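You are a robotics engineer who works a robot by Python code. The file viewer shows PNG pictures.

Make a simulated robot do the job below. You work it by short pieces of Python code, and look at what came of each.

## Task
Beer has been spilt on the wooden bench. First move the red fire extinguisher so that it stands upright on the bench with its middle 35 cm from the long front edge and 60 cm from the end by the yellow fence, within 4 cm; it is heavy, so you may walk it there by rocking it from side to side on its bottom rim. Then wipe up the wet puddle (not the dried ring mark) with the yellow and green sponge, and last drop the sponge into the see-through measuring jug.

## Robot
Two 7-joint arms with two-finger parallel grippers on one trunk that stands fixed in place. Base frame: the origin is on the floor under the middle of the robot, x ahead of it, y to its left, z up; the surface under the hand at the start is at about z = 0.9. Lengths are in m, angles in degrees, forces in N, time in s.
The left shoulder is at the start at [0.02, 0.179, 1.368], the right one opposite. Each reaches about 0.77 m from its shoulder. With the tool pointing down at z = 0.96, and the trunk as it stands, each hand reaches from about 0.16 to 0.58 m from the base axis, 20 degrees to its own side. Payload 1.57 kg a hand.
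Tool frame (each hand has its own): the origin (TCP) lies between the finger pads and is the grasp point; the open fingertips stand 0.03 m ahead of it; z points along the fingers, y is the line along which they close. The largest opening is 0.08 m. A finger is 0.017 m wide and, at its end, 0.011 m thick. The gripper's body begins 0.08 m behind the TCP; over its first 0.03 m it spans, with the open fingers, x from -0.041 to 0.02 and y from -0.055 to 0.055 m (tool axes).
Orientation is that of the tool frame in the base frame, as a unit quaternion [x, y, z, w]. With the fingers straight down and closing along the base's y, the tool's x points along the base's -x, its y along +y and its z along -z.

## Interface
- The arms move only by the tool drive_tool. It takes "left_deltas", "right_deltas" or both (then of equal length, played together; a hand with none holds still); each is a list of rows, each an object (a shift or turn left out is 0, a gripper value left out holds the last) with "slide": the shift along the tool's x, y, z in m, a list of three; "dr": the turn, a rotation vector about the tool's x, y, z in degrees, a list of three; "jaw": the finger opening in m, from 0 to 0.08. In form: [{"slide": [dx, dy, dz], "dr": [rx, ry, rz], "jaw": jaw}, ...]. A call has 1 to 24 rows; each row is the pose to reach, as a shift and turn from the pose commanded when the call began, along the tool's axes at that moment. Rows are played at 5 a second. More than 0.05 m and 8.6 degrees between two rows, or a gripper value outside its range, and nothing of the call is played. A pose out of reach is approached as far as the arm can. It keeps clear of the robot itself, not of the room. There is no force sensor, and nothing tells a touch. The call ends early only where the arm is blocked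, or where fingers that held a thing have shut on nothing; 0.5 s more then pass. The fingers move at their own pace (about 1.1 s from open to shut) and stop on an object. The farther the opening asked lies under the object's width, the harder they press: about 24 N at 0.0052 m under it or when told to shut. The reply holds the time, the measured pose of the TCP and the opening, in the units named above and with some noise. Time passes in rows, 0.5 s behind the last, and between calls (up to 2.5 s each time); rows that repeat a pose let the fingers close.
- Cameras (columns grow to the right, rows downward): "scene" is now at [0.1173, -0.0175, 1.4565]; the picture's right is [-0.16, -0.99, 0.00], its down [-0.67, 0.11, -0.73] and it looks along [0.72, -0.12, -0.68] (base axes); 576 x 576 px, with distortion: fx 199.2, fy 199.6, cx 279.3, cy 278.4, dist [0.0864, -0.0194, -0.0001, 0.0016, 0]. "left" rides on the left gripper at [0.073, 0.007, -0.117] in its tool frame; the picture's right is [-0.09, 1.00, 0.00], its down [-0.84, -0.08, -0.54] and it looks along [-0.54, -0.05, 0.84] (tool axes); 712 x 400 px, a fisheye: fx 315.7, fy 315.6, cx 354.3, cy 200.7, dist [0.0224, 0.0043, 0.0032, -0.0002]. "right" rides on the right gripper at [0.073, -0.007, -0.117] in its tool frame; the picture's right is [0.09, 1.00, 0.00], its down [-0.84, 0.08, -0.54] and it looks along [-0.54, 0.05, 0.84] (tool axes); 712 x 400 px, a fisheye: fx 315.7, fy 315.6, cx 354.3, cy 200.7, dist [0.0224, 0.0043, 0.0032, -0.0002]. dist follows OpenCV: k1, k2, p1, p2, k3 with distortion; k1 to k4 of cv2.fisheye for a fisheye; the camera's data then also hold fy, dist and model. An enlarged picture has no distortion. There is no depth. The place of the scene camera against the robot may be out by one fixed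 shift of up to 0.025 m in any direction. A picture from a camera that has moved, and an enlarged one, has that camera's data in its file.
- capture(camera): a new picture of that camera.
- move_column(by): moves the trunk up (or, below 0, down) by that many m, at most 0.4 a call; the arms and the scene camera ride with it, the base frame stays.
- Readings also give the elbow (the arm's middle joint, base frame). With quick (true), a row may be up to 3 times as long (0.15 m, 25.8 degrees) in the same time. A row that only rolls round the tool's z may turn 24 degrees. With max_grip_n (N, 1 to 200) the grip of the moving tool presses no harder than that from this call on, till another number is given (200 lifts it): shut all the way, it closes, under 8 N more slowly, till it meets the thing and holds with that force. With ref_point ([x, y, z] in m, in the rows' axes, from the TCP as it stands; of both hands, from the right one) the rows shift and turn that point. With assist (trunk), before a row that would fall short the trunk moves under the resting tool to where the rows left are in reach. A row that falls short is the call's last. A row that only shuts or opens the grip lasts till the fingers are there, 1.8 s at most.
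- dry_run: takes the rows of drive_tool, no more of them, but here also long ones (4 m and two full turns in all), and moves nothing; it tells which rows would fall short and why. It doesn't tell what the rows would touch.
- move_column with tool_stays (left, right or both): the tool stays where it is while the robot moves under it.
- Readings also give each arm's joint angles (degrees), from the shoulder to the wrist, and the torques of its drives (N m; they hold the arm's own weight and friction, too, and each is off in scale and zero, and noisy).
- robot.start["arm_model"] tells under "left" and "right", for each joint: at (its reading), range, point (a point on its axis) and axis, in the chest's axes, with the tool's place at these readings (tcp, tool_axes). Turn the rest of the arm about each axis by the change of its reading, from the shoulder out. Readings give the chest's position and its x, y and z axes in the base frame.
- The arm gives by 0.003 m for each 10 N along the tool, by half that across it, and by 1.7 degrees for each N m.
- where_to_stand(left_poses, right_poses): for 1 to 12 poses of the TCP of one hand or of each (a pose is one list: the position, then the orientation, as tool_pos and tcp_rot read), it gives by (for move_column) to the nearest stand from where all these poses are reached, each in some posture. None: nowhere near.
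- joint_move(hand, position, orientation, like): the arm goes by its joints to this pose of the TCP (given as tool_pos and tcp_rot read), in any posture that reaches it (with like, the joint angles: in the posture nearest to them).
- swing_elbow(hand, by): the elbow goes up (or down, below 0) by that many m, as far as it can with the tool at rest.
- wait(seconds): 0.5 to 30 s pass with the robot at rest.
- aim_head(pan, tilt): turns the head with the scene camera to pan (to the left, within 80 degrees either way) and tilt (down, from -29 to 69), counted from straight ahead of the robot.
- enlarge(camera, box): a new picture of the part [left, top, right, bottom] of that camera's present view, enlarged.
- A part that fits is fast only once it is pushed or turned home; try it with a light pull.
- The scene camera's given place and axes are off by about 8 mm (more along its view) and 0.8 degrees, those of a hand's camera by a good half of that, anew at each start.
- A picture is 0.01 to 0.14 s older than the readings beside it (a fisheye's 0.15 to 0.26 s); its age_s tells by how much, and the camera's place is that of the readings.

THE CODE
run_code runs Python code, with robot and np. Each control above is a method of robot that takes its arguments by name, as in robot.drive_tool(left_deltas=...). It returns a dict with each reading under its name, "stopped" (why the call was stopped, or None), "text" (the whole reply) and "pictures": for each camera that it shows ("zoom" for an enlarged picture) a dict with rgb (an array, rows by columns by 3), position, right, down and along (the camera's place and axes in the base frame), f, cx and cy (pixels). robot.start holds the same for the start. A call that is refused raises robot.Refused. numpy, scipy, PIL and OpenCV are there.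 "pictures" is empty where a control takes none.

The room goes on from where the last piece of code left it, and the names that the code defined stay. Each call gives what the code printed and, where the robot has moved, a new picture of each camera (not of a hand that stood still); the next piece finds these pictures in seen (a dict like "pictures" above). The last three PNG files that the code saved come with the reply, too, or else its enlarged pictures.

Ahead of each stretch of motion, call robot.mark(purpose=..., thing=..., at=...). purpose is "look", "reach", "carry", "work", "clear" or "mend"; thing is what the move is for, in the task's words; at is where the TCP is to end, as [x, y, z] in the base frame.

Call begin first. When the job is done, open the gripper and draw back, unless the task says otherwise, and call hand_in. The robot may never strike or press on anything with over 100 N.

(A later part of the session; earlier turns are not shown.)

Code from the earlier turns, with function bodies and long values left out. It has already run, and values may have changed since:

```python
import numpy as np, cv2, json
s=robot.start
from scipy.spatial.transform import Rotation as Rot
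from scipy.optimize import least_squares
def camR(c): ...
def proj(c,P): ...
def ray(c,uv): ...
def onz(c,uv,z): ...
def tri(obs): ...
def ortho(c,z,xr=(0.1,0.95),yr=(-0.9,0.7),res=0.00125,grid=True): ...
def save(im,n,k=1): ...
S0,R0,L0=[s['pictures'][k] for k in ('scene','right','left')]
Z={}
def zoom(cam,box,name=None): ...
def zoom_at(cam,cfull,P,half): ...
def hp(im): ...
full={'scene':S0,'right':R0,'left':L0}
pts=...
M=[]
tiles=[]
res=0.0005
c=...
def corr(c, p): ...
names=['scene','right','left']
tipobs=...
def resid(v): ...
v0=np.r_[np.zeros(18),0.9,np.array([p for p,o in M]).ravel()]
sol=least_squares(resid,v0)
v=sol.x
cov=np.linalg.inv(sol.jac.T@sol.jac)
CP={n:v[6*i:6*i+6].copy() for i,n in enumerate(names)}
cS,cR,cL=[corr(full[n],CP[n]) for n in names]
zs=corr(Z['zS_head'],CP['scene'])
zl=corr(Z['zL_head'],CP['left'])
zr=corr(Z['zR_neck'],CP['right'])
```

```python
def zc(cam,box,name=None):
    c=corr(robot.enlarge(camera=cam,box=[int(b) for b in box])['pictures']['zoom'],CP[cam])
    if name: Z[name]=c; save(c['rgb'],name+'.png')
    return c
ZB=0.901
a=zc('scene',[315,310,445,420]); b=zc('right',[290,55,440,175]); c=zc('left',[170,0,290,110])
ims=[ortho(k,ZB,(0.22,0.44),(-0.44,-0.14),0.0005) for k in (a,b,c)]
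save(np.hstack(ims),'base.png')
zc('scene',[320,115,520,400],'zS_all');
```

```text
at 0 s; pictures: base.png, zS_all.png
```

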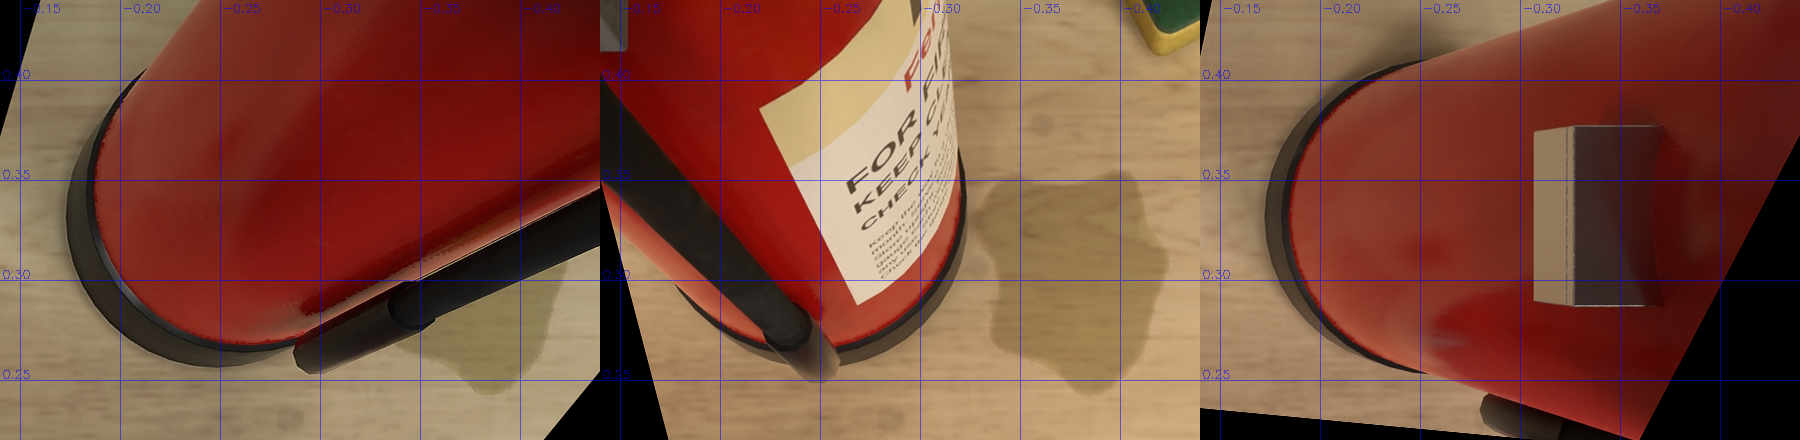

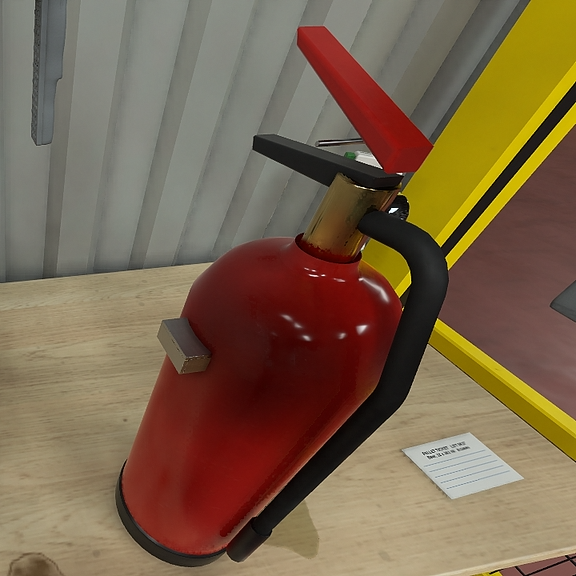

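```python
def circ(cen,r,n=60,ax=2):
    t=np.linspace(0,2*np.pi,n); o=np.zeros((n,3)); i,j=[k for k in range(3) if k!=ax]
    o[:,i]=r*np.cos(t); o[:,j]=r*np.sin(t); return o+np.array(cen)
def draw(c,curves,k=1):
    im=cv2.resize(np.ascontiguousarray(c['rgb']),None,fx=k,fy=k,interpolation=cv2.INTER_CUBIC)
    for cu in curves:
        uv=(proj(c,cu)+0.5)*k-0.5
        if np.abs(uv).max()>1e5: continue
        cv2.polylines(im,[np.round(uv*16).astype(np.int32)],False,(0,255,0),1,cv2.LINE_AA,4)
    return im
E0=np.array([0.3305,-0.2458])
ex,ey=E0
cur=[circ([ex,ey,ZB],0.074),circ([ex,ey,1.347],0.0175),circ([ex,ey,1.297],0.0175),circ([ex,ey,1.297],0.021),circ([ex,ey,1.23],0.071),circ([ex-0.0175,ey,1.322],0.008,ax=0),circ([ex,ey-0.032,1.322],0.014,ax=1)]
save(np.hstack([cv2.resize(draw(zs,cur),(712,712)),draw(zl,cur),draw(zr,cur)]),'ov.png')
save(draw(Z['zS_all'],cur,1.5),'ov2.png')
```

```text
at 0 s; pictures: ov2.png
```

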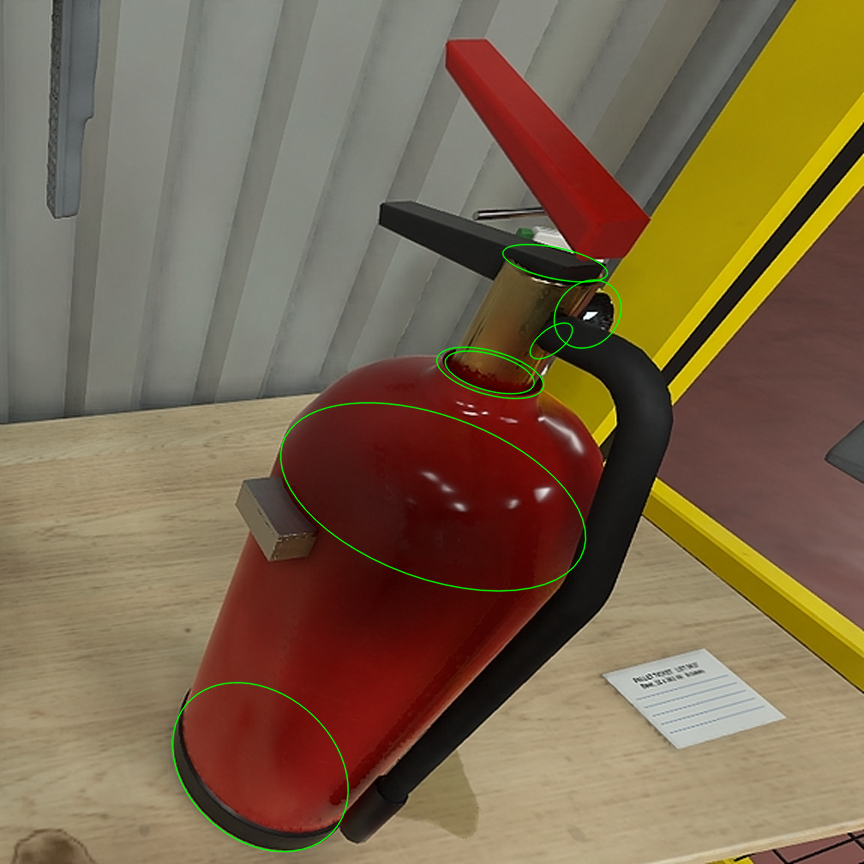

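View /workdir/runs/start0/ov.png

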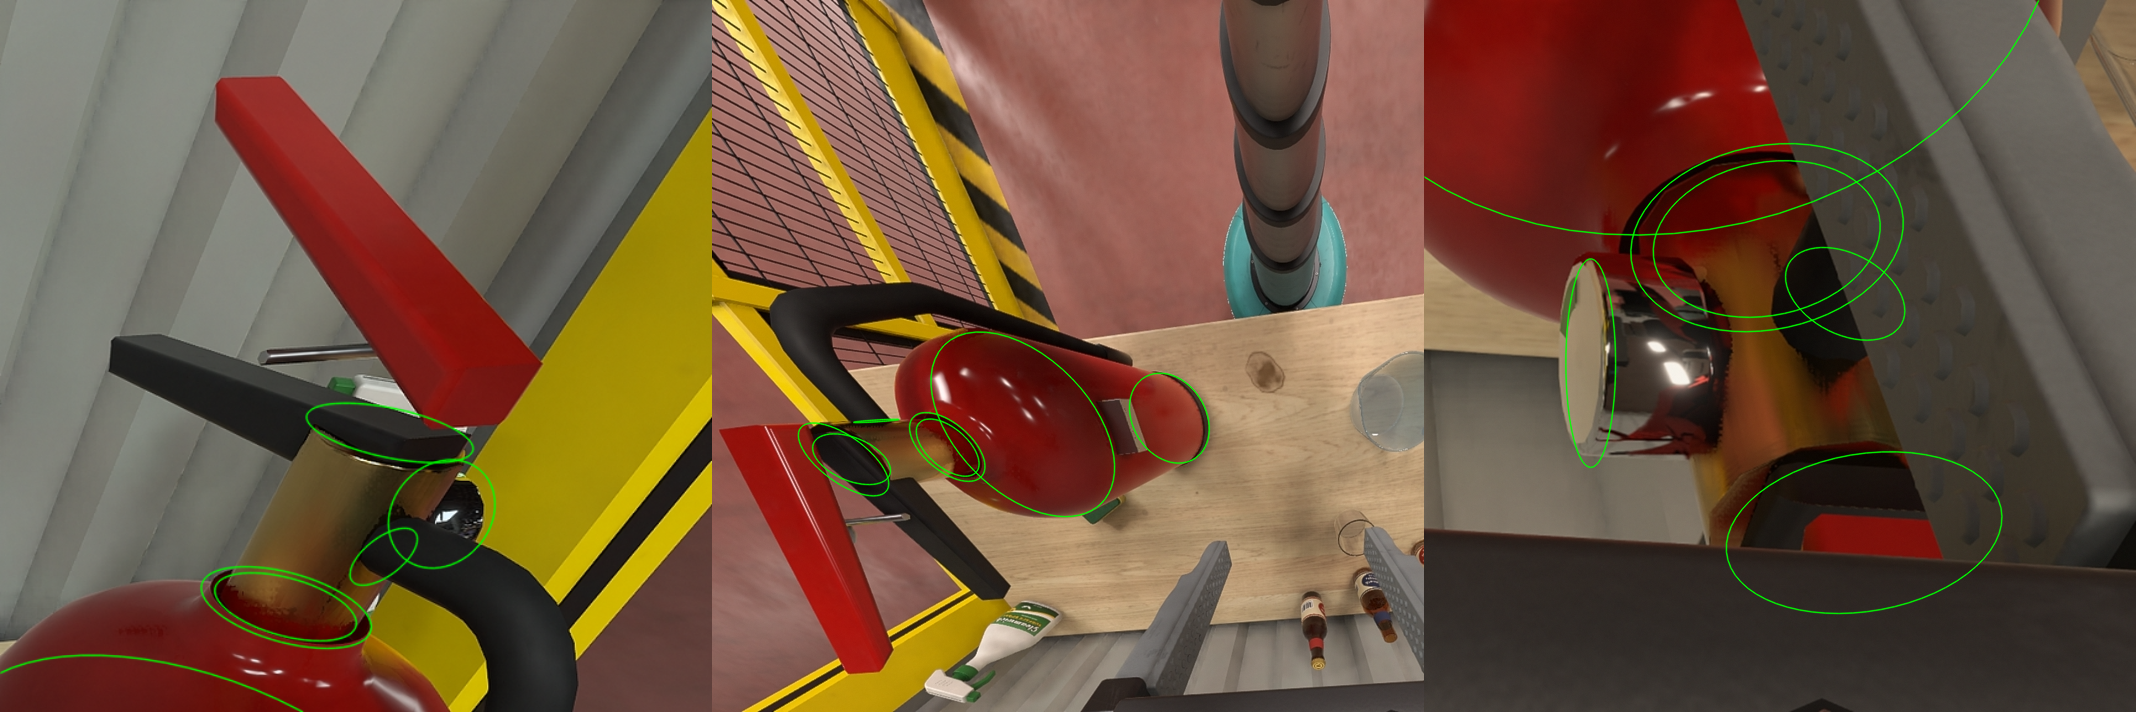

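```python
a=zc('right',[95,30,175,110]); b=zc('right',[100,110,200,260]); c=zc('right',[300,20,420,100]); d=zc('right',[260,135,330,215],'zR_sp')
ims=[ortho(a,ZB,(0.15,0.35),(-0.9,-0.7),0.0005),ortho(b,ZB,(0.45,0.65),(-0.9,-0.7),0.0005),ortho(c,ZB,(0.15,0.35),(-0.4,-0.2),0.0005),ortho(d,0.931,(0.37,0.57),(-0.55,-0.35),0.0005)]
save(np.hstack([i[:399,:399] for i in ims]),'edges.png')
ST=dict(s)
def upd(r):
    for k in r:
        if k not in('pictures',): ST[k]=r[k]
    return r
def pose(h): return np.array(ST[h+'_tool_pos'],float),Rot.from_quat(ST[h+'_tcp_rot'])
CMD={'right':(np.array([0.2272,-0.3309,1.3491]),Rot.from_quat([0,1,0,0]))}
def rows_from(p0,R0_,way):
    out=[]
    for w in way:
        p,R=w[0],w[1]
        d={'slide':[float(x) for x in R0_.inv().apply(np.array(p)-p0)],'dr':[float(x) for x in np.degrees((R0_.inv()*R).as_rotvec())]}
        if len(w)>2 and w[2] is not None: d['jaw']=float(w[2])
        out.append(d)
    return out
RD=Rot.from_quat([0,1,0,0])
def Rz(a): return Rot.from_euler('z',a,degrees=True)
def Ry(a): return Rot.from_euler('y',a,degrees=True)
beta=30
RG=Ry(-beta)*RD; print(RG.as_matrix())
G=np.array([ex,ey-0.0075,1.322])-0.012*RG.apply([0,0,1]); print(G)
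p0,r0=pose('right')
way=[([0.255,G[1],1.39],RG),(G,RG)]
for i,a in enumerate([25,-25,25,-25,0]):
    way.append((G+[0.03+0.05*i,0.035*np.sign(a),0.005],Rz(a)*RG))
print(robot.dry_run(right_deltas=rows_from(p0,r0,way))['text'])
```

```text
[[-0.866  0.     0.5  ]
 [ 0.     1.     0.   ]
 [-0.5    0.    -0.866]]
[ 0.3245 -0.2533  1.3324]
every row is in reach
at 0 s; pictures: scene, zR_sp.png, edges.png
```

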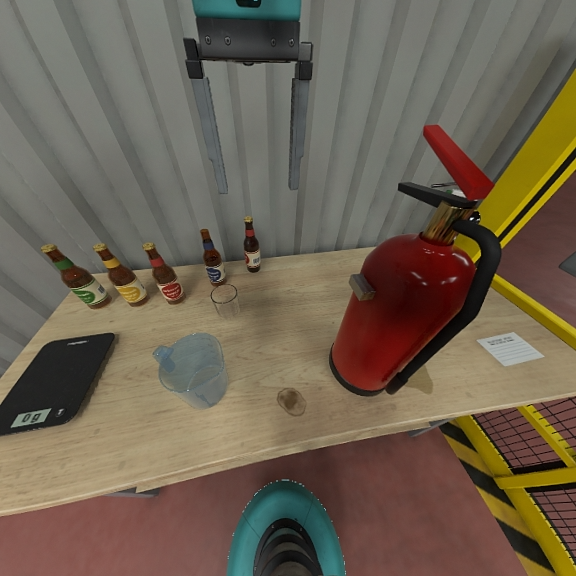

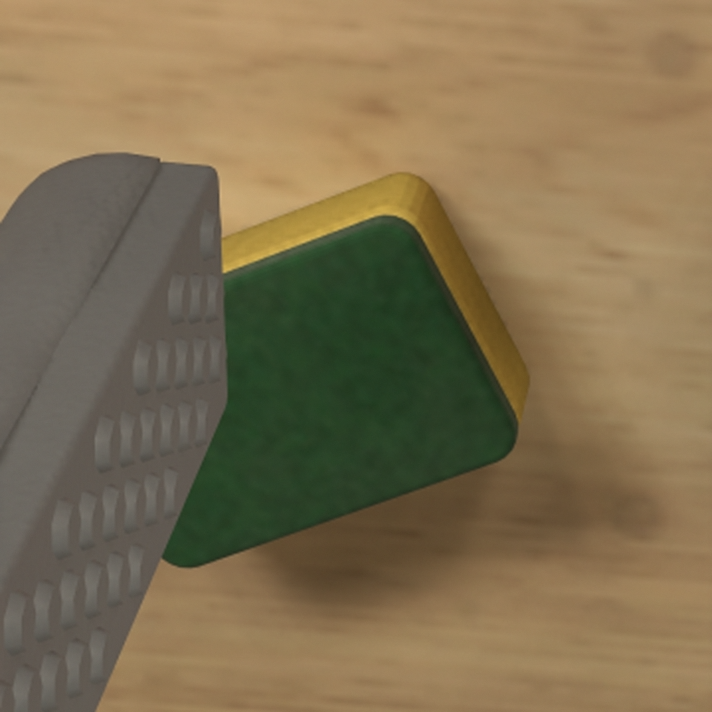

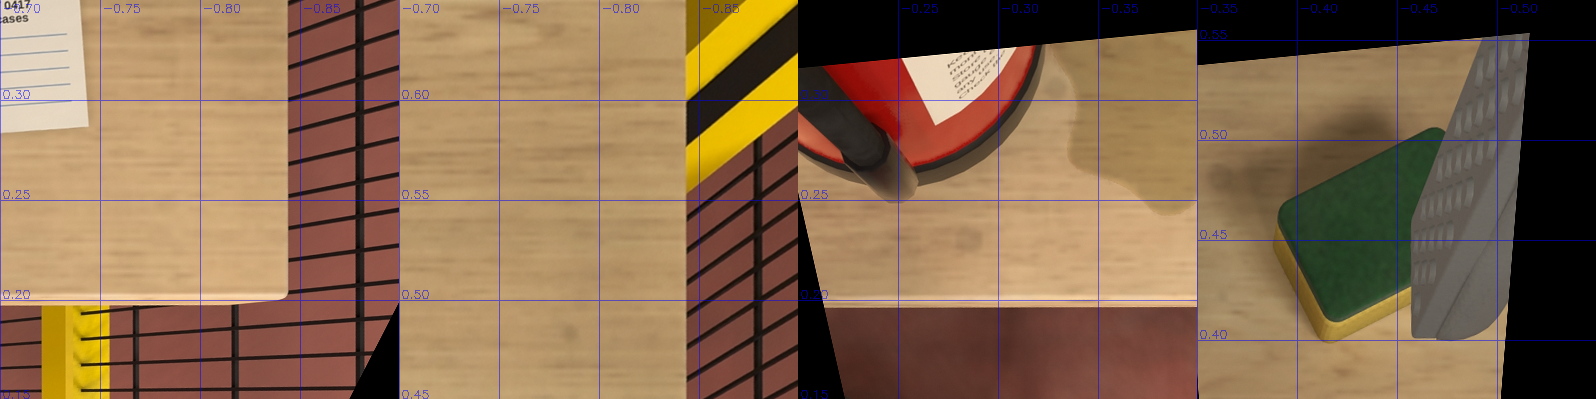

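```python
from scipy.interpolate import CubicSpline, PchipInterpolator
from scipy.spatial.transform import Slerp
def bez(P,t):
    P=[np.array(p,float) for p in P]
    while len(P)>1: P=[(1-t)*a+t*b for a,b in zip(P[:-1],P[1:])]
    return P[0]
def ease(t): return 0.5*t+0.5*(3*t*t-2*t**3)
def slerp(a,b,t): return a*Rot.from_rotvec((a.inv()*b).as_rotvec()*t)
def check(way,h='right'):
    p,R=CMD[h]; m1=m2=0
    for w in way:
        m1=max(m1,np.linalg.norm(w[0]-p)); m2=max(m2,np.degrees((R.inv()*w[1]).magnitude())); p,R=np.array(w[0]),w[1]
    return len(way),round(m1,4),round(m2,2)
def go(way,h='right',**kw):
    p0,r0=CMD[h]
    r=upd(robot.drive_tool(**{h+'_deltas':rows_from(p0,r0,way)},**kw))
    if r['stopped'] is None: CMD[h]=(np.array(way[-1][0],float),way[-1][1])
    else: print('STOPPED',r['stopped']); print(r['text']); CMD[h]=pose(h)
    p,R=pose(h)
    print('t',r['t'],'pos',p,'err',p-way[-1][0],'rot err',np.degrees((R*way[-1][1].inv()).as_rotvec()),'jaw',r[h+'_gripper_width'])
    print('  q',r[h+'_joint angles'],'tau',r[h+'_joint torques'],'chest',r['chest position'],'elbow',r[h+'_elbow'])
    return r
p0,r0=CMD['right']
ctrl=[p0,[0.225,-0.30,1.40],[0.235,G[1]+0.005,1.405],[0.27,G[1],1.385],[0.30,G[1],1.355],G]
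n=9; way=[]
for i in range(1,n+1):
    t=ease(i/n); way.append((bez(ctrl,t),slerp(r0,RG,min(1,t*1.25)),0.08))
for w in way: print(w[0],'left fingertip',w[0]+w[1].apply([0,0.045,0.03]))
print(check(way))
```

```text
[ 0.2271 -0.3188  1.3653] left fingertip [ 0.2285 -0.2738  1.3353]
[ 0.2295 -0.3012  1.3806] left fingertip [ 0.2329 -0.2562  1.3508]
[ 0.2365 -0.2821  1.3894] left fingertip [ 0.2423 -0.2371  1.36  ]
[ 0.249  -0.2668  1.3894] left fingertip [ 0.2574 -0.2218  1.3606]
[ 0.2659 -0.2577  1.3812] left fingertip [ 0.2769 -0.2127  1.3532]
[ 0.2845 -0.2541  1.3679] left fingertip [ 0.2978 -0.2091  1.3411]
[ 0.3016 -0.2533  1.3534] left fingertip [ 0.3166 -0.2083  1.3274]
[ 0.3153 -0.2533  1.3409] left fingertip [ 0.3303 -0.2083  1.315 ]
[ 0.3245 -0.2533  1.3324] left fingertip [ 0.3395 -0.2083  1.3064]
(9, np.float64(0.0235), np.float64(5.2))
at 0 s; pictures: none, as the robot has not moved
```

```python
hb,e=tri([(zs,(430,505)),(zl,(88,318))]); print('hose bend',hb,e)
assert hb[2]<1.33 and hb[0]>0.24
robot.mark(purpose='reach',thing='red fire extinguisher',at=[float(x) for x in G])
r=go(way)
zc('scene',[380,110,530,260],'zS_head2');
zc('right',[230,80,480,330],'zR_head2');
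```

```text
hose bend [ 0.2716 -0.2392  1.3281] [0.0023, 0.0023]
t 2.2 pos [ 0.3234 -0.2554  1.3334] err [-0.0011 -0.0021  0.001 ] rot err [ 0.0297 -0.0178 -0.1107] jaw 0.0802
  q [9.4, 113.1, 18.4, 137.0, -77.4, 71.9, -127.1] tau [4.38, 7.85, 4.5, -3.05, -0.29, -0.29, 0.16] chest [0.0, -0.0003, 1.367] elbow [0.0259, -0.4432, 1.494]
at 2 s; pictures: scene, right, zS_head2.png, zR_head2.png
```

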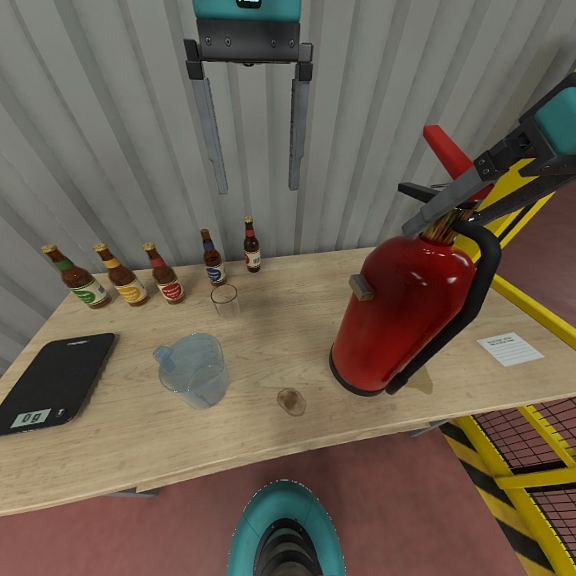

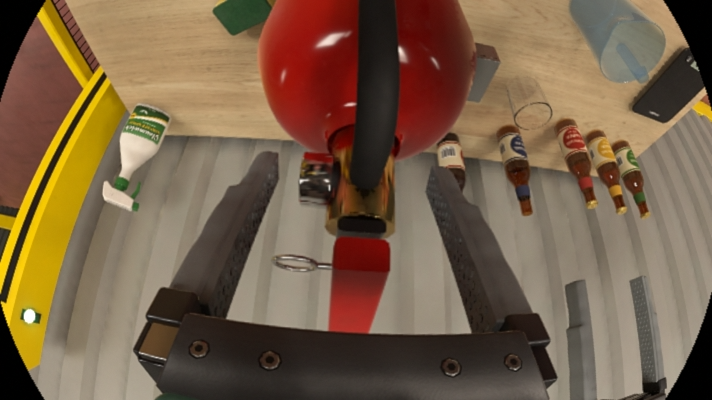

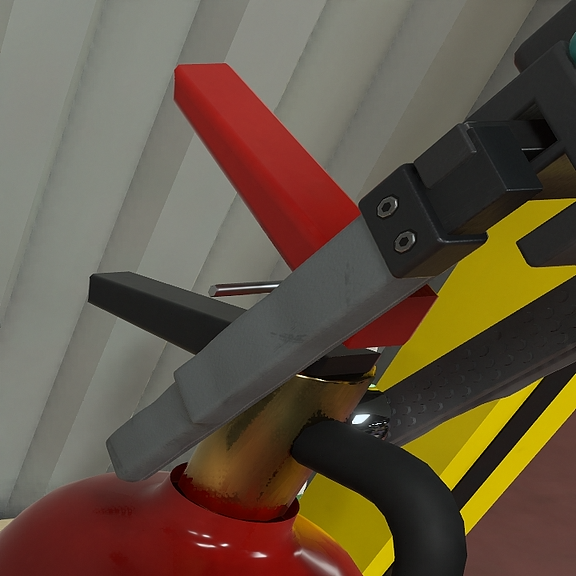

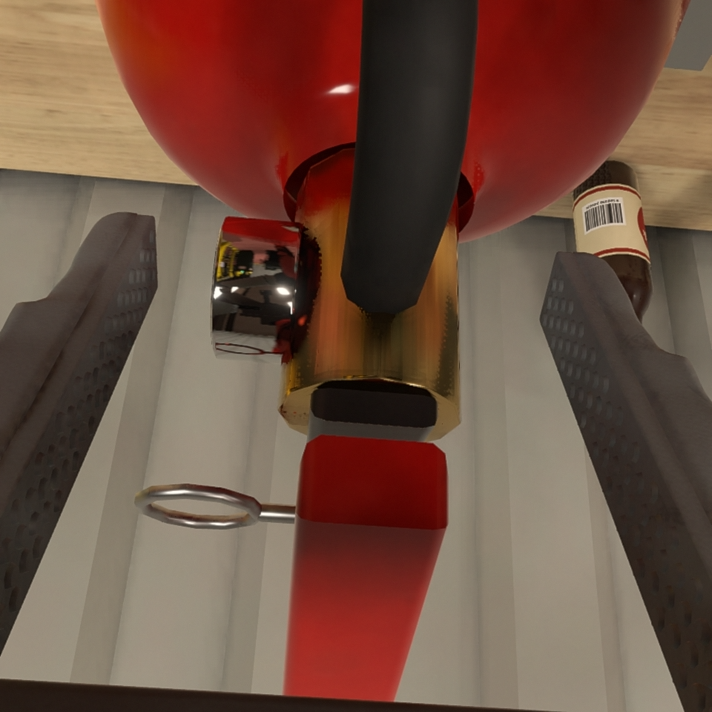

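```python
r=go([(G,RG,0.0)])
zc('scene',[380,110,530,260],'zS_head3');
zc('right',[230,80,480,330],'zR_head3');
```

```text
t 3.5 pos [ 0.3229 -0.2562  1.3339] err [-0.0016 -0.0029  0.0015] rot err [-0.081  -0.0178 -0.1403] jaw 0.0467
  q [9.7, 113.0, 18.4, 137.1, -77.5, 72.2, -127.1] tau [4.45, 6.82, 4.64, -2.31, 0.41, -0.81, 0.05] chest [0.0008, -0.0023, 1.368] elbow [0.0279, -0.445, 1.4919]
at 4 s; pictures: scene, right, zS_head3.png, zR_head3.png
```

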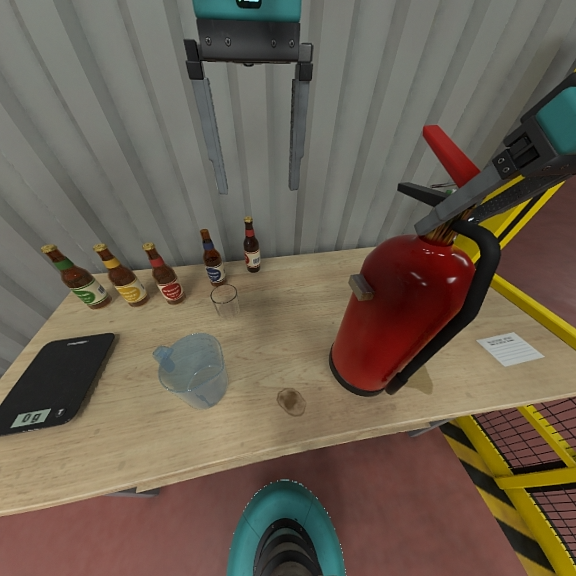

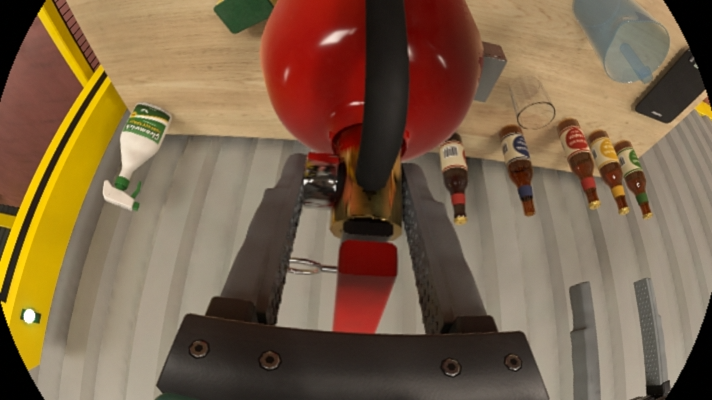

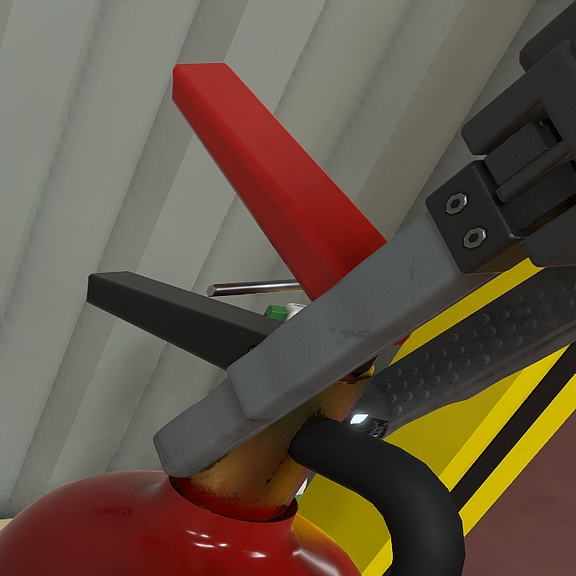

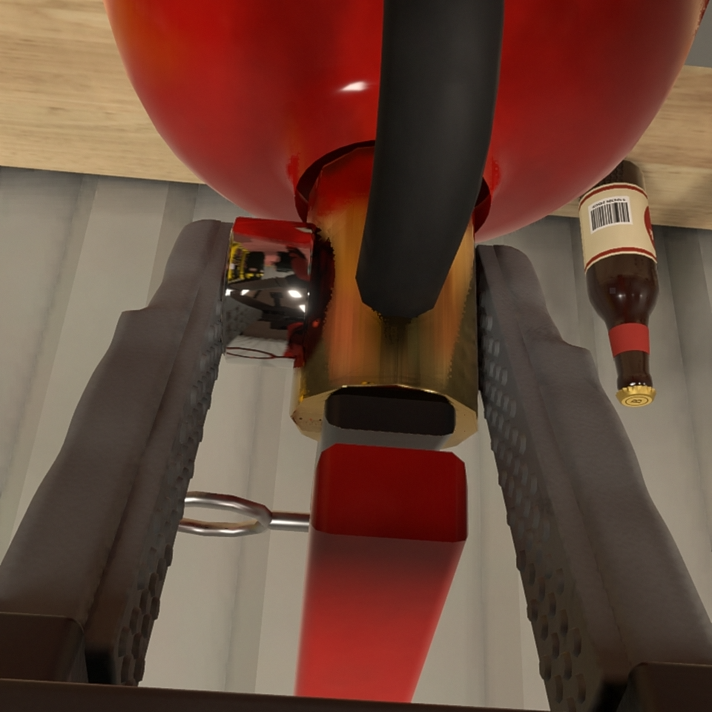

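```python
rr=0.074
Cb=np.array([0.3305,-0.2465,ZB]); psi=0.0
g_off=G+np.array([-0.001,-0.002,0.0])-Cb
def step(C,psi,dpsi,tilt=5.0,heading=0.0):
    side=np.sign(dpsi)
    d=Rz(heading-dpsi/2).apply([0,side,0]); P=C+rr*d
    ax=np.cross([0,0,1.],d)
    ny=int(np.ceil(abs(dpsi)/6.3))
    prof=[(0.3,0),(0.72,0)]
    for i in range(1,ny+1):
        prof.append((0.95 if i in(1,ny) else 1.0,ease(i/ny)))
    prof+=[(0.68,1),(0.28,1),(0,1)]
    way=[]
    for a,b in prof:
        Q=Rz(dpsi*b)*Rot.from_rotvec(ax*np.radians(tilt*a))
        way.append((P+Q.apply(C+Rz(psi).apply(g_off)-P),Q*Rz(psi)*RG))
    return way,P+Rz(dpsi).apply(C-P),psi+dpsi
for plan in ([22,-44,44,-44,22],):
    C_,ps_=Cb,0; allw=[]
    for dp in plan:
        w,C_,ps_=step(C_,ps_,dp); allw+=[w[2],w[len(w)//2],w[-4],w[-1]]; print(C_,ps_,len(w))
    print(robot.dry_run(right_deltas=rows_from(*CMD['right'],allw))['text'])
w,C1,ps1=step(Cb,0,22); print(check(w))
dr=robot.dry_run(right_deltas=rows_from(*CMD['right'],w))['text']; print(dr)
if 'every row' in dr:
    robot.mark(purpose='carry',thing='red fire extinguisher',at=[float(x) for x in np.array([0.55,-0.245,ZB])+g_off])
    r=go(w); Cb,psi=C1,ps1
    a=zc('scene',[305,290,445,420])
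    save(np.hstack([draw(a,[circ(Cb,rr)]),cv2.resize(ortho(a,ZB,(0.2,0.5),(-0.44,-0.14),0.0005),(576,576))]),'base.png')
```

```text
[ 0.3587 -0.2465  0.901 ] 22 9
[ 0.4142 -0.2465  0.901 ] -22 12
[ 0.4696 -0.2465  0.901 ] 22 12
[ 0.5251 -0.2465  0.901 ] -22 12
[ 0.5533 -0.2465  0.901 ] 0 9
every row is in reach
(9, np.float64(0.0161), np.float64(6.54))
every row is in reach
t 5.8 pos [ 0.3531 -0.2599  1.3343] err [-0.0024 -0.0026  0.0019] rot err [-0.4201  0.5143  0.1258] jaw 0.0467
  q [1.2, 106.6, 23.3, 126.4, -72.1, 71.0, -159.3] tau [6.08, 7.59, 5.8, -1.43, 0.24, -1.62, 0.19] chest [-0.0008, -0.0015, 1.3684] elbow [0.0434, -0.4564, 1.4636]
at 6 s; pictures: scene, right, base.png
```

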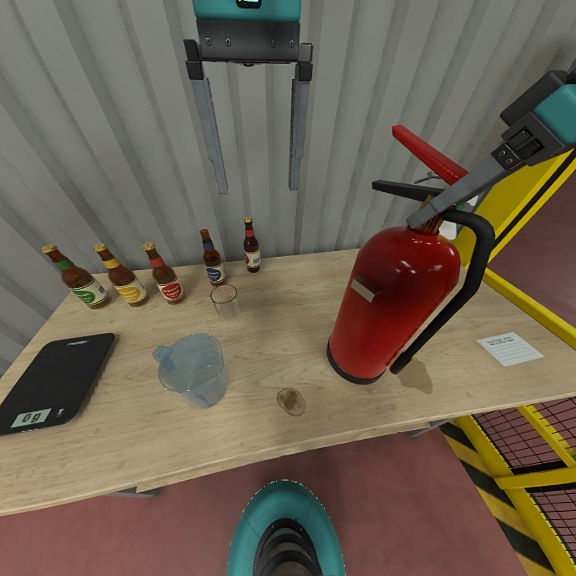

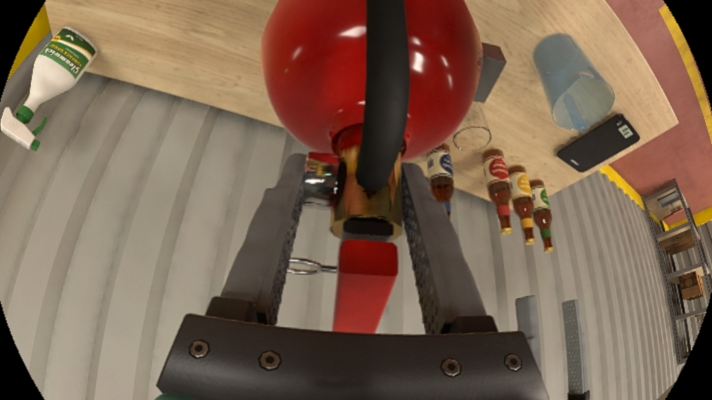

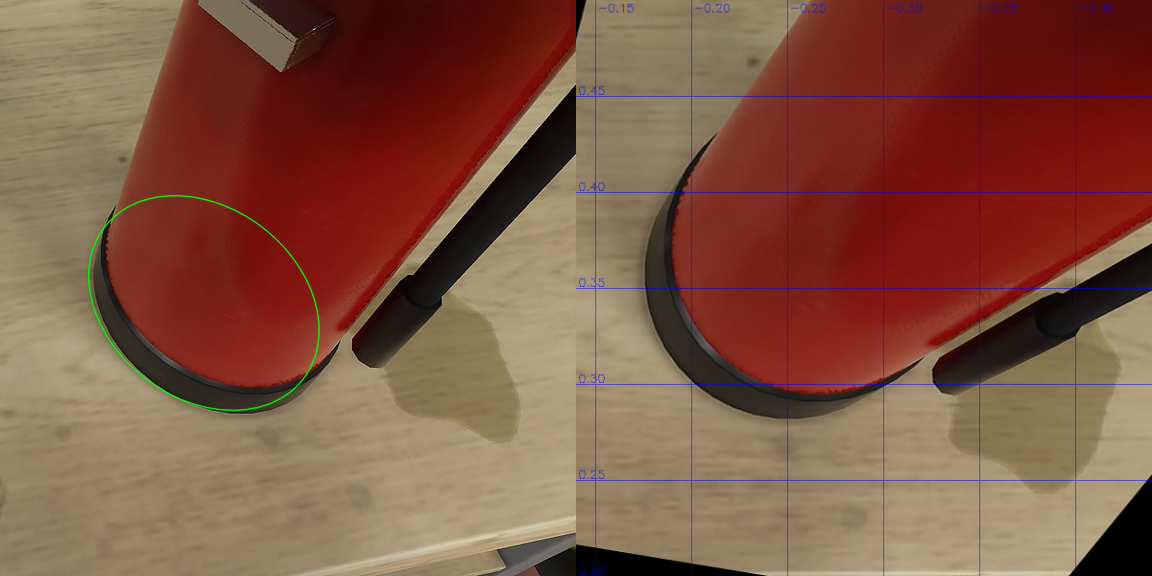

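```python
Cb=np.array([0.357,-0.2485,ZB])
w1,C1,ps1=step(Cb,psi,-44,heading=1.5); w2,C2,ps2=step(C1,ps1,44,heading=1.5)
w=w1+w2; print(check(w),C2)
dr=robot.dry_run(right_deltas=rows_from(*CMD['right'],w))['text']; print(dr)
def showbase():
    uv=proj(cS,Cb+[0,0,0.02]); a=zc('scene',[uv[0]-60,uv[1]-60,uv[0]+60,uv[1]+60])
    save(np.hstack([draw(a,[circ(Cb,rr)]),cv2.resize(ortho(a,ZB,(Cb[0]-0.15,Cb[0]+0.15),(-0.42,-0.12),0.0005),(576,576))]),'base.png')
if 'every row' in dr:
    r=go(w); Cb,psi=C2,ps2
    showbase()
```

```text
(24, np.float64(0.0161), np.float64(7.83)) [ 0.4678 -0.2456  0.901 ]
every row is in reach
t 11.0 pos [ 0.4611 -0.2589  1.3354] err [-0.0036 -0.0025  0.003 ] rot err [-1.0084  0.0615 -0.0659] jaw 0.047
  q [-33.1, 120.4, 45.8, 103.1, -70.7, 63.3, -167.4] tau [8.01, 7.42, 5.94, -1.73, 0.81, -1.6, 0.3] chest [-0.0026, -0.0006, 1.3678] elbow [0.127, -0.4196, 1.4959]
at 11 s; pictures: scene, right, base.png
```

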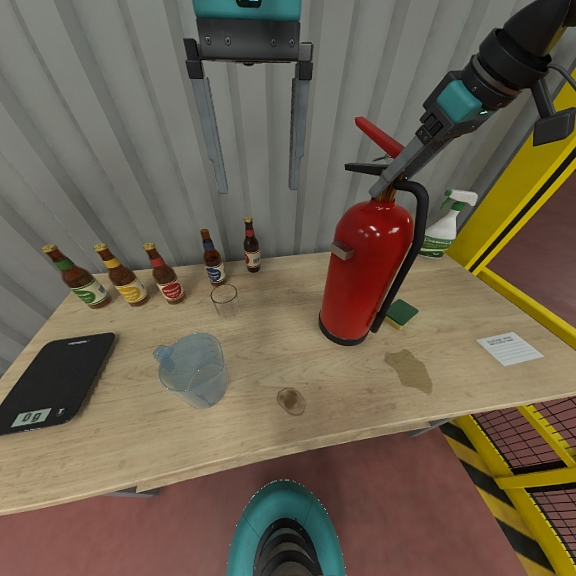

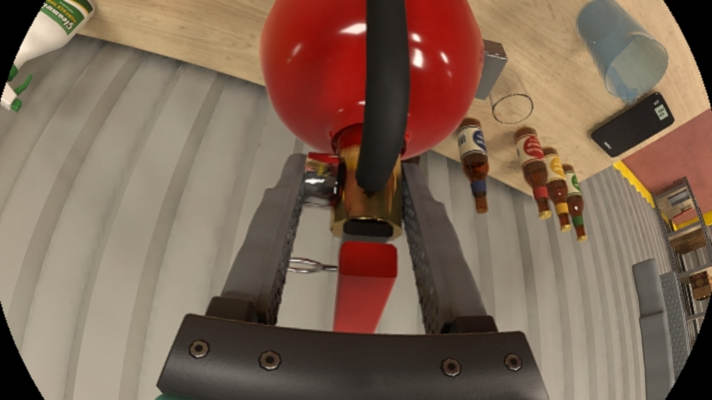

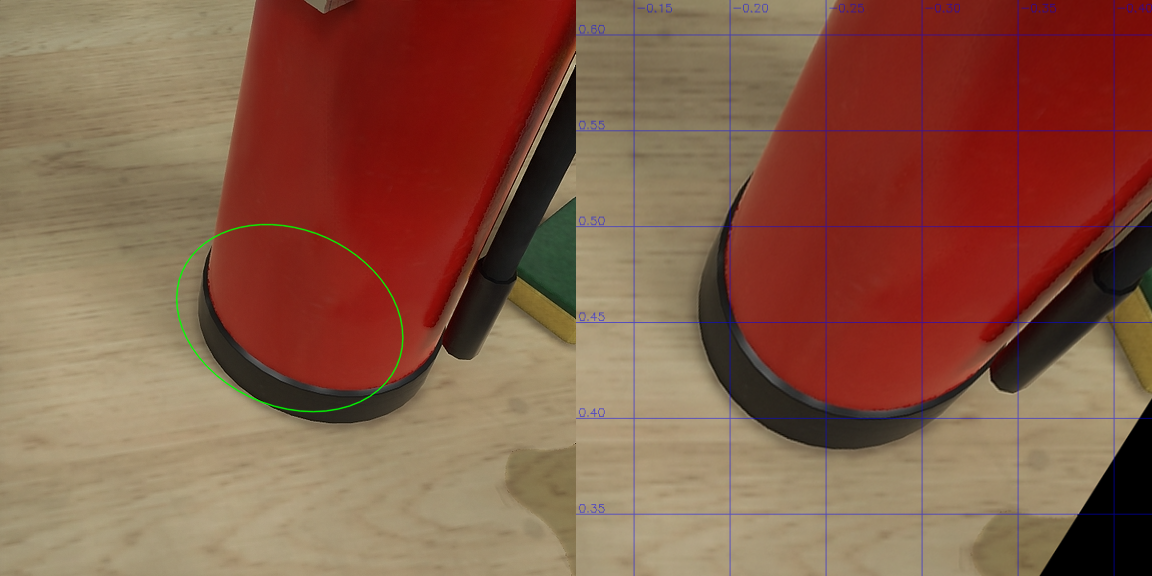

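```python
Cb=np.array([0.4585,-0.2575,ZB])
w,C1,ps1=step(Cb,psi,-48,heading=6)
p_=Cb+Rz(psi).apply(g_off)
w=[(0.7*p_+0.3*CMD['right'][0],Rz(psi)*RG)]+w
print(check(w),C1)
dr=robot.dry_run(right_deltas=rows_from(*CMD['right'],w))['text']; print(dr)
if 'every row' in dr:
    r=go(w); Cb,psi=C1,ps1
    showbase()
```

```text
(14, np.float64(0.016), np.float64(7.41)) [ 0.5184 -0.2512  0.901 ]
every row is in reach
t 14.5 pos [ 0.5054 -0.2539  1.3349] err [-0.0028  0.0021  0.0025] rot err [0.3453 0.0802 0.2446] jaw 0.0465
  q [-48.9, 134.1, 61.0, 95.2, -90.5, 79.3, -109.3] tau [12.02, 2.44, 4.23, -5.05, -1.36, 0.11, 0.11] chest [-0.001, -0.0, 1.3675] elbow [0.1942, -0.3721, 1.5008]
at 14 s; pictures: scene, right, base.png
```

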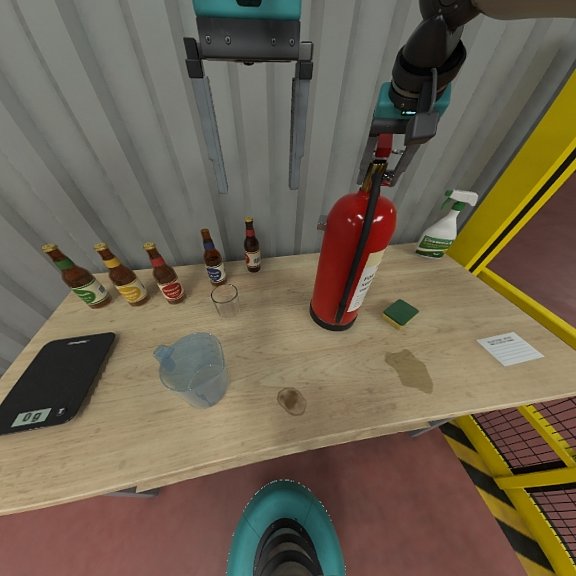

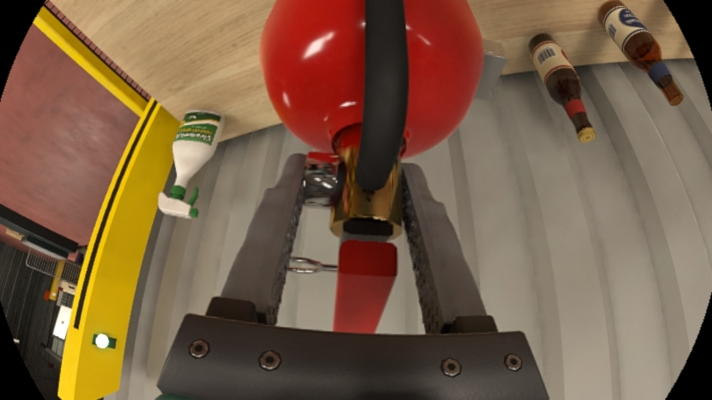

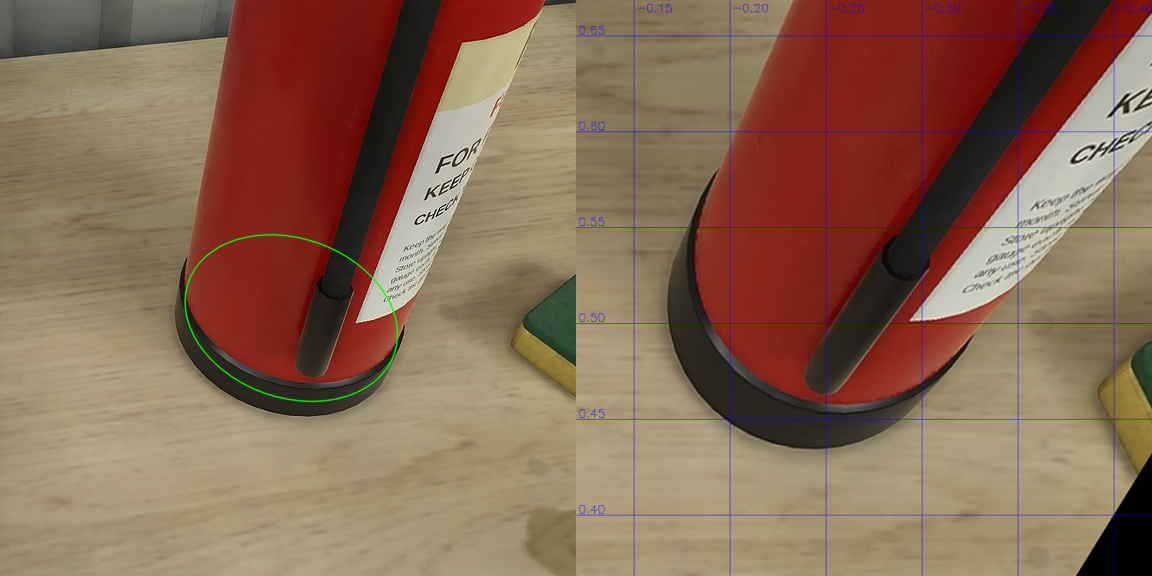

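```python
Cb=np.array([0.5085,-0.2425,ZB])
w,C1,ps1=step(Cb,psi,38,heading=7)
off=np.array([-0.006,-0.008,0])
for i,k in zip((-3,-2,-1),(0.3,0.7,1.0)): w[i]=(w[i][0]+k*off,w[i][1])
p_=Cb+Rz(psi).apply(g_off)
w=[(0.7*p_+0.3*CMD['right'][0],Rz(psi)*RG)]+w
print(check(w),C1+off)
dr=robot.dry_run(right_deltas=rows_from(*CMD['right'],w))['text']; print(dr)
if 'every row' in dr:
    r=go(w); Cb,psi=C1+off,ps1
    showbase()
```

```text
(13, np.float64(0.0175), np.float64(6.76)) [ 0.5503 -0.2446  0.901 ]
every row is in reach
t 17.5 pos [ 0.5459 -0.2536  1.3331] err [0.0006 0.0011 0.0007] rot err [-0.0787 -0.0939 -0.1321] jaw 0.0468
  q [-55.3, 130.2, 66.1, 82.9, -78.5, 67.6, -160.9] tau [13.34, 4.48, 6.12, -1.78, 0.35, 0.12, 0.15] chest [0.001, 0.0018, 1.3673] elbow [0.1981, -0.3848, 1.4759]
at 17 s; pictures: scene, right, base.png
```

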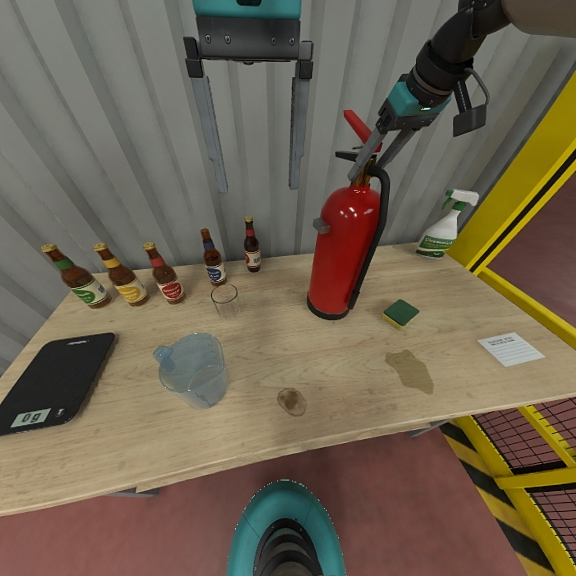

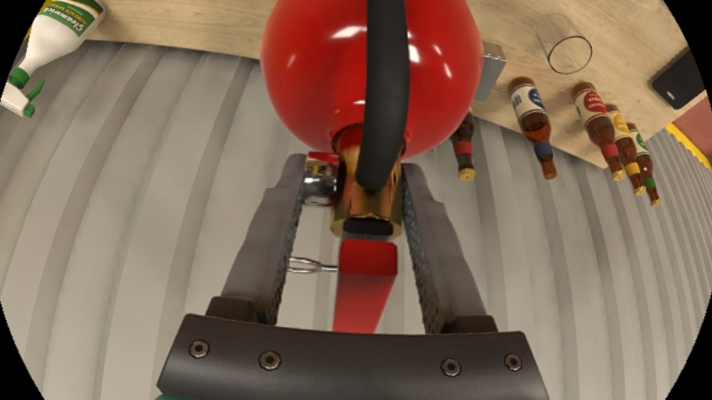

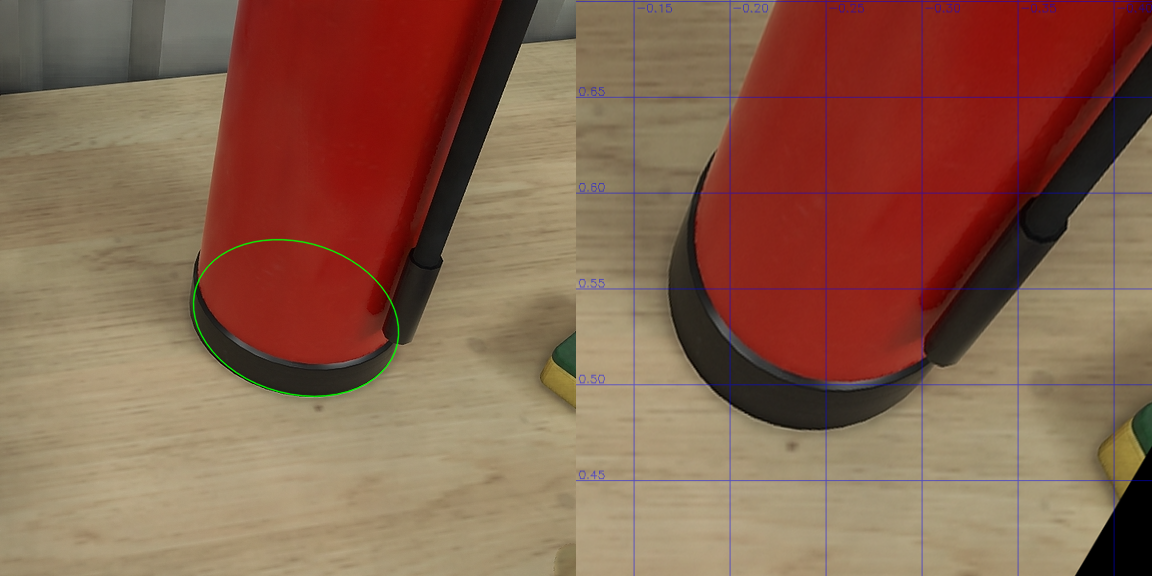

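```python
a=zc('scene',[372,288,428,342],'zS_sp'); pud0=zc('scene',[370,335,450,410]); Z['pud0']=pud0
j1=zc('scene',[145,322,240,417],'zS_jug'); j2=zc('left',[405,0,525,80],'zL_jug')
save(np.hstack([a['rgb'],ortho(a,0.931,(0.385,0.529),(-0.52,-0.376),0.00025)[:576,:576],ortho(Z['zR_sp'],0.931,(0.385,0.529),(-0.52,-0.376),0.00025)[:576,:576]]),'sp.png')
save(np.hstack([cv2.resize(j1['rgb'],(712,712)),j2['rgb']]),'jug.png')
save(ortho(pud0,ZB,(0.2,0.4),(-0.48,-0.28),0.0003),'pud.png')
```

```text
at 17 s; pictures: sp.png, jug.png, pud.png
```

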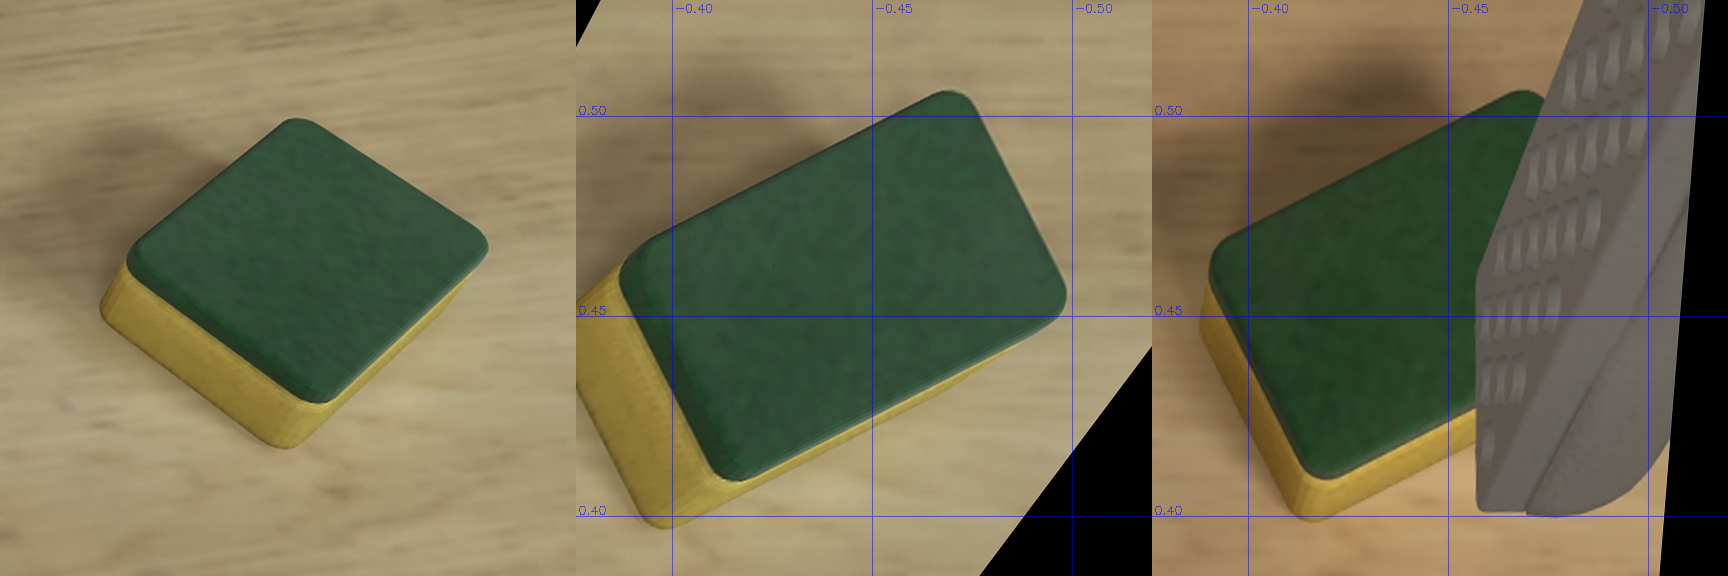

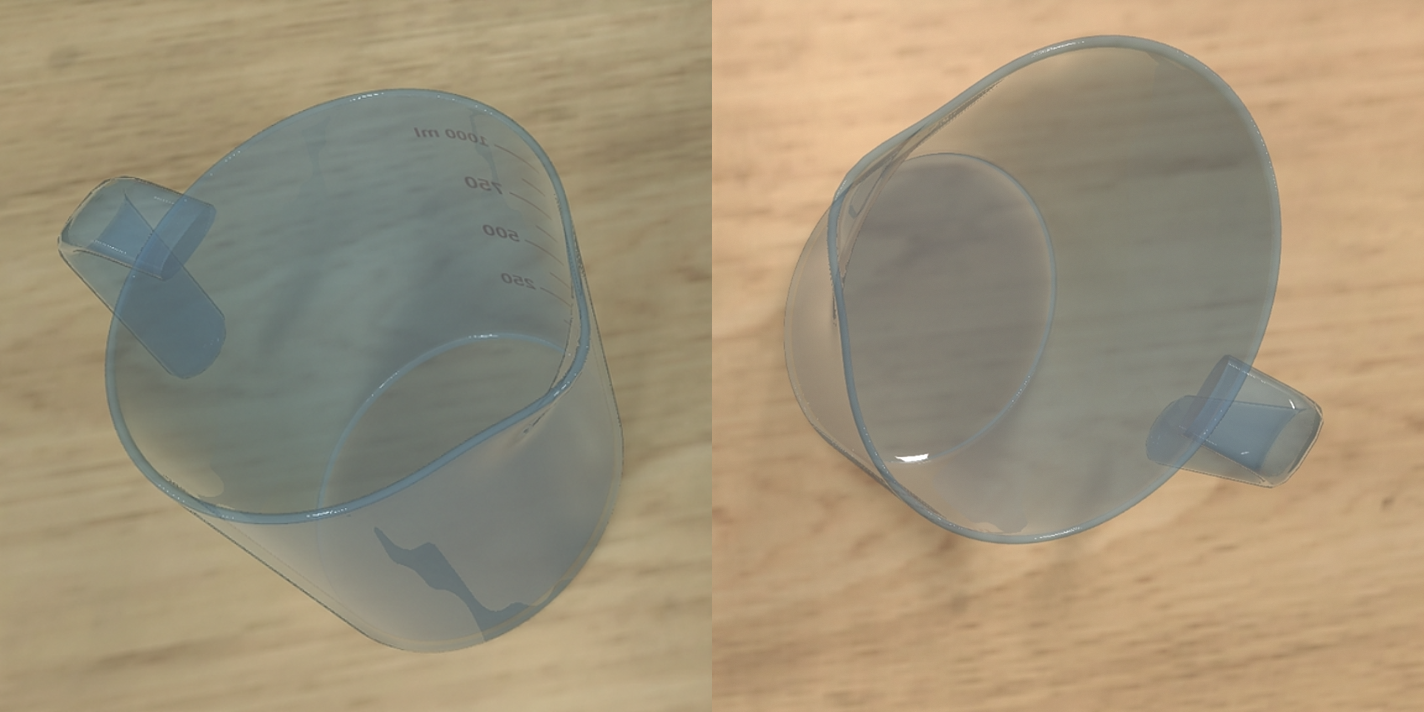

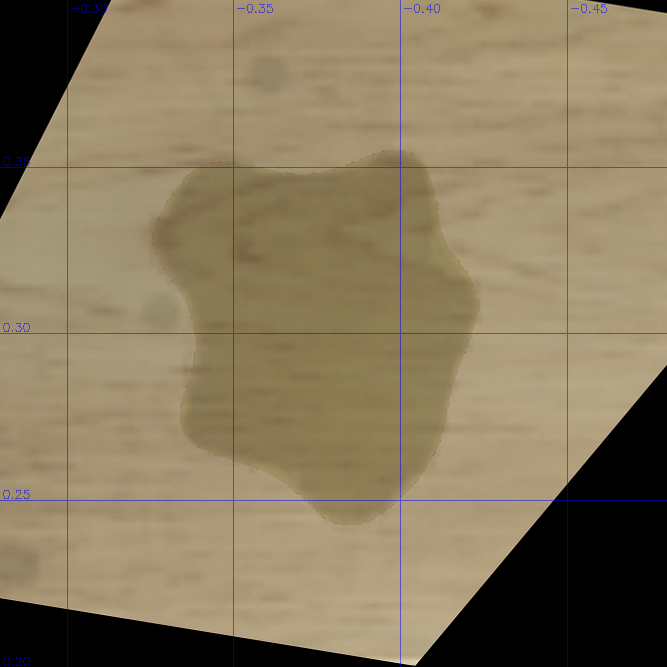

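```python
k=576/712
print('spout',tri([(j1,(578*k,370*k)),(j2,(848-712,182))]))
for zt in (1.05,):
    save(np.hstack([ortho(c,zt,(0.24,0.44),(0.05,0.27),0.0004)[:499,:549] for c in (j1,j2,cR)]),'jug.png')
RS=Rz(-62.8)*RD
SP=np.array([0.459,-0.4443,0.940])
def P7(p,R): return [float(x) for x in list(p)+list(R.as_quat())]
poses=[P7(SP,RS),P7(SP+[0,0,0.08],RS)]+[P7([x,y,0.938],RS) for x in (0.25,0.37) for y in (-0.33,-0.42)]
print(robot.where_to_stand(right_poses=poses)['text'])
for yaw in (-62.8,-30,0,20):
    print(yaw,robot.where_to_stand(right_poses=poses+[P7([0.34,0.145,1.11],Rz(yaw)*RD),P7([0.34,0.145,1.06],Rz(yaw)*RD)])['text'])
```

```text
spout (array([0.3082, 0.0853, 1.0481]), [0.0024, 0.0024])
by: -0.1
-62.8 by: -0.1
-30 by: -0.1
0 by: -0.1
20 by: -0.1
at 17 s; pictures: scene, jug.png
```

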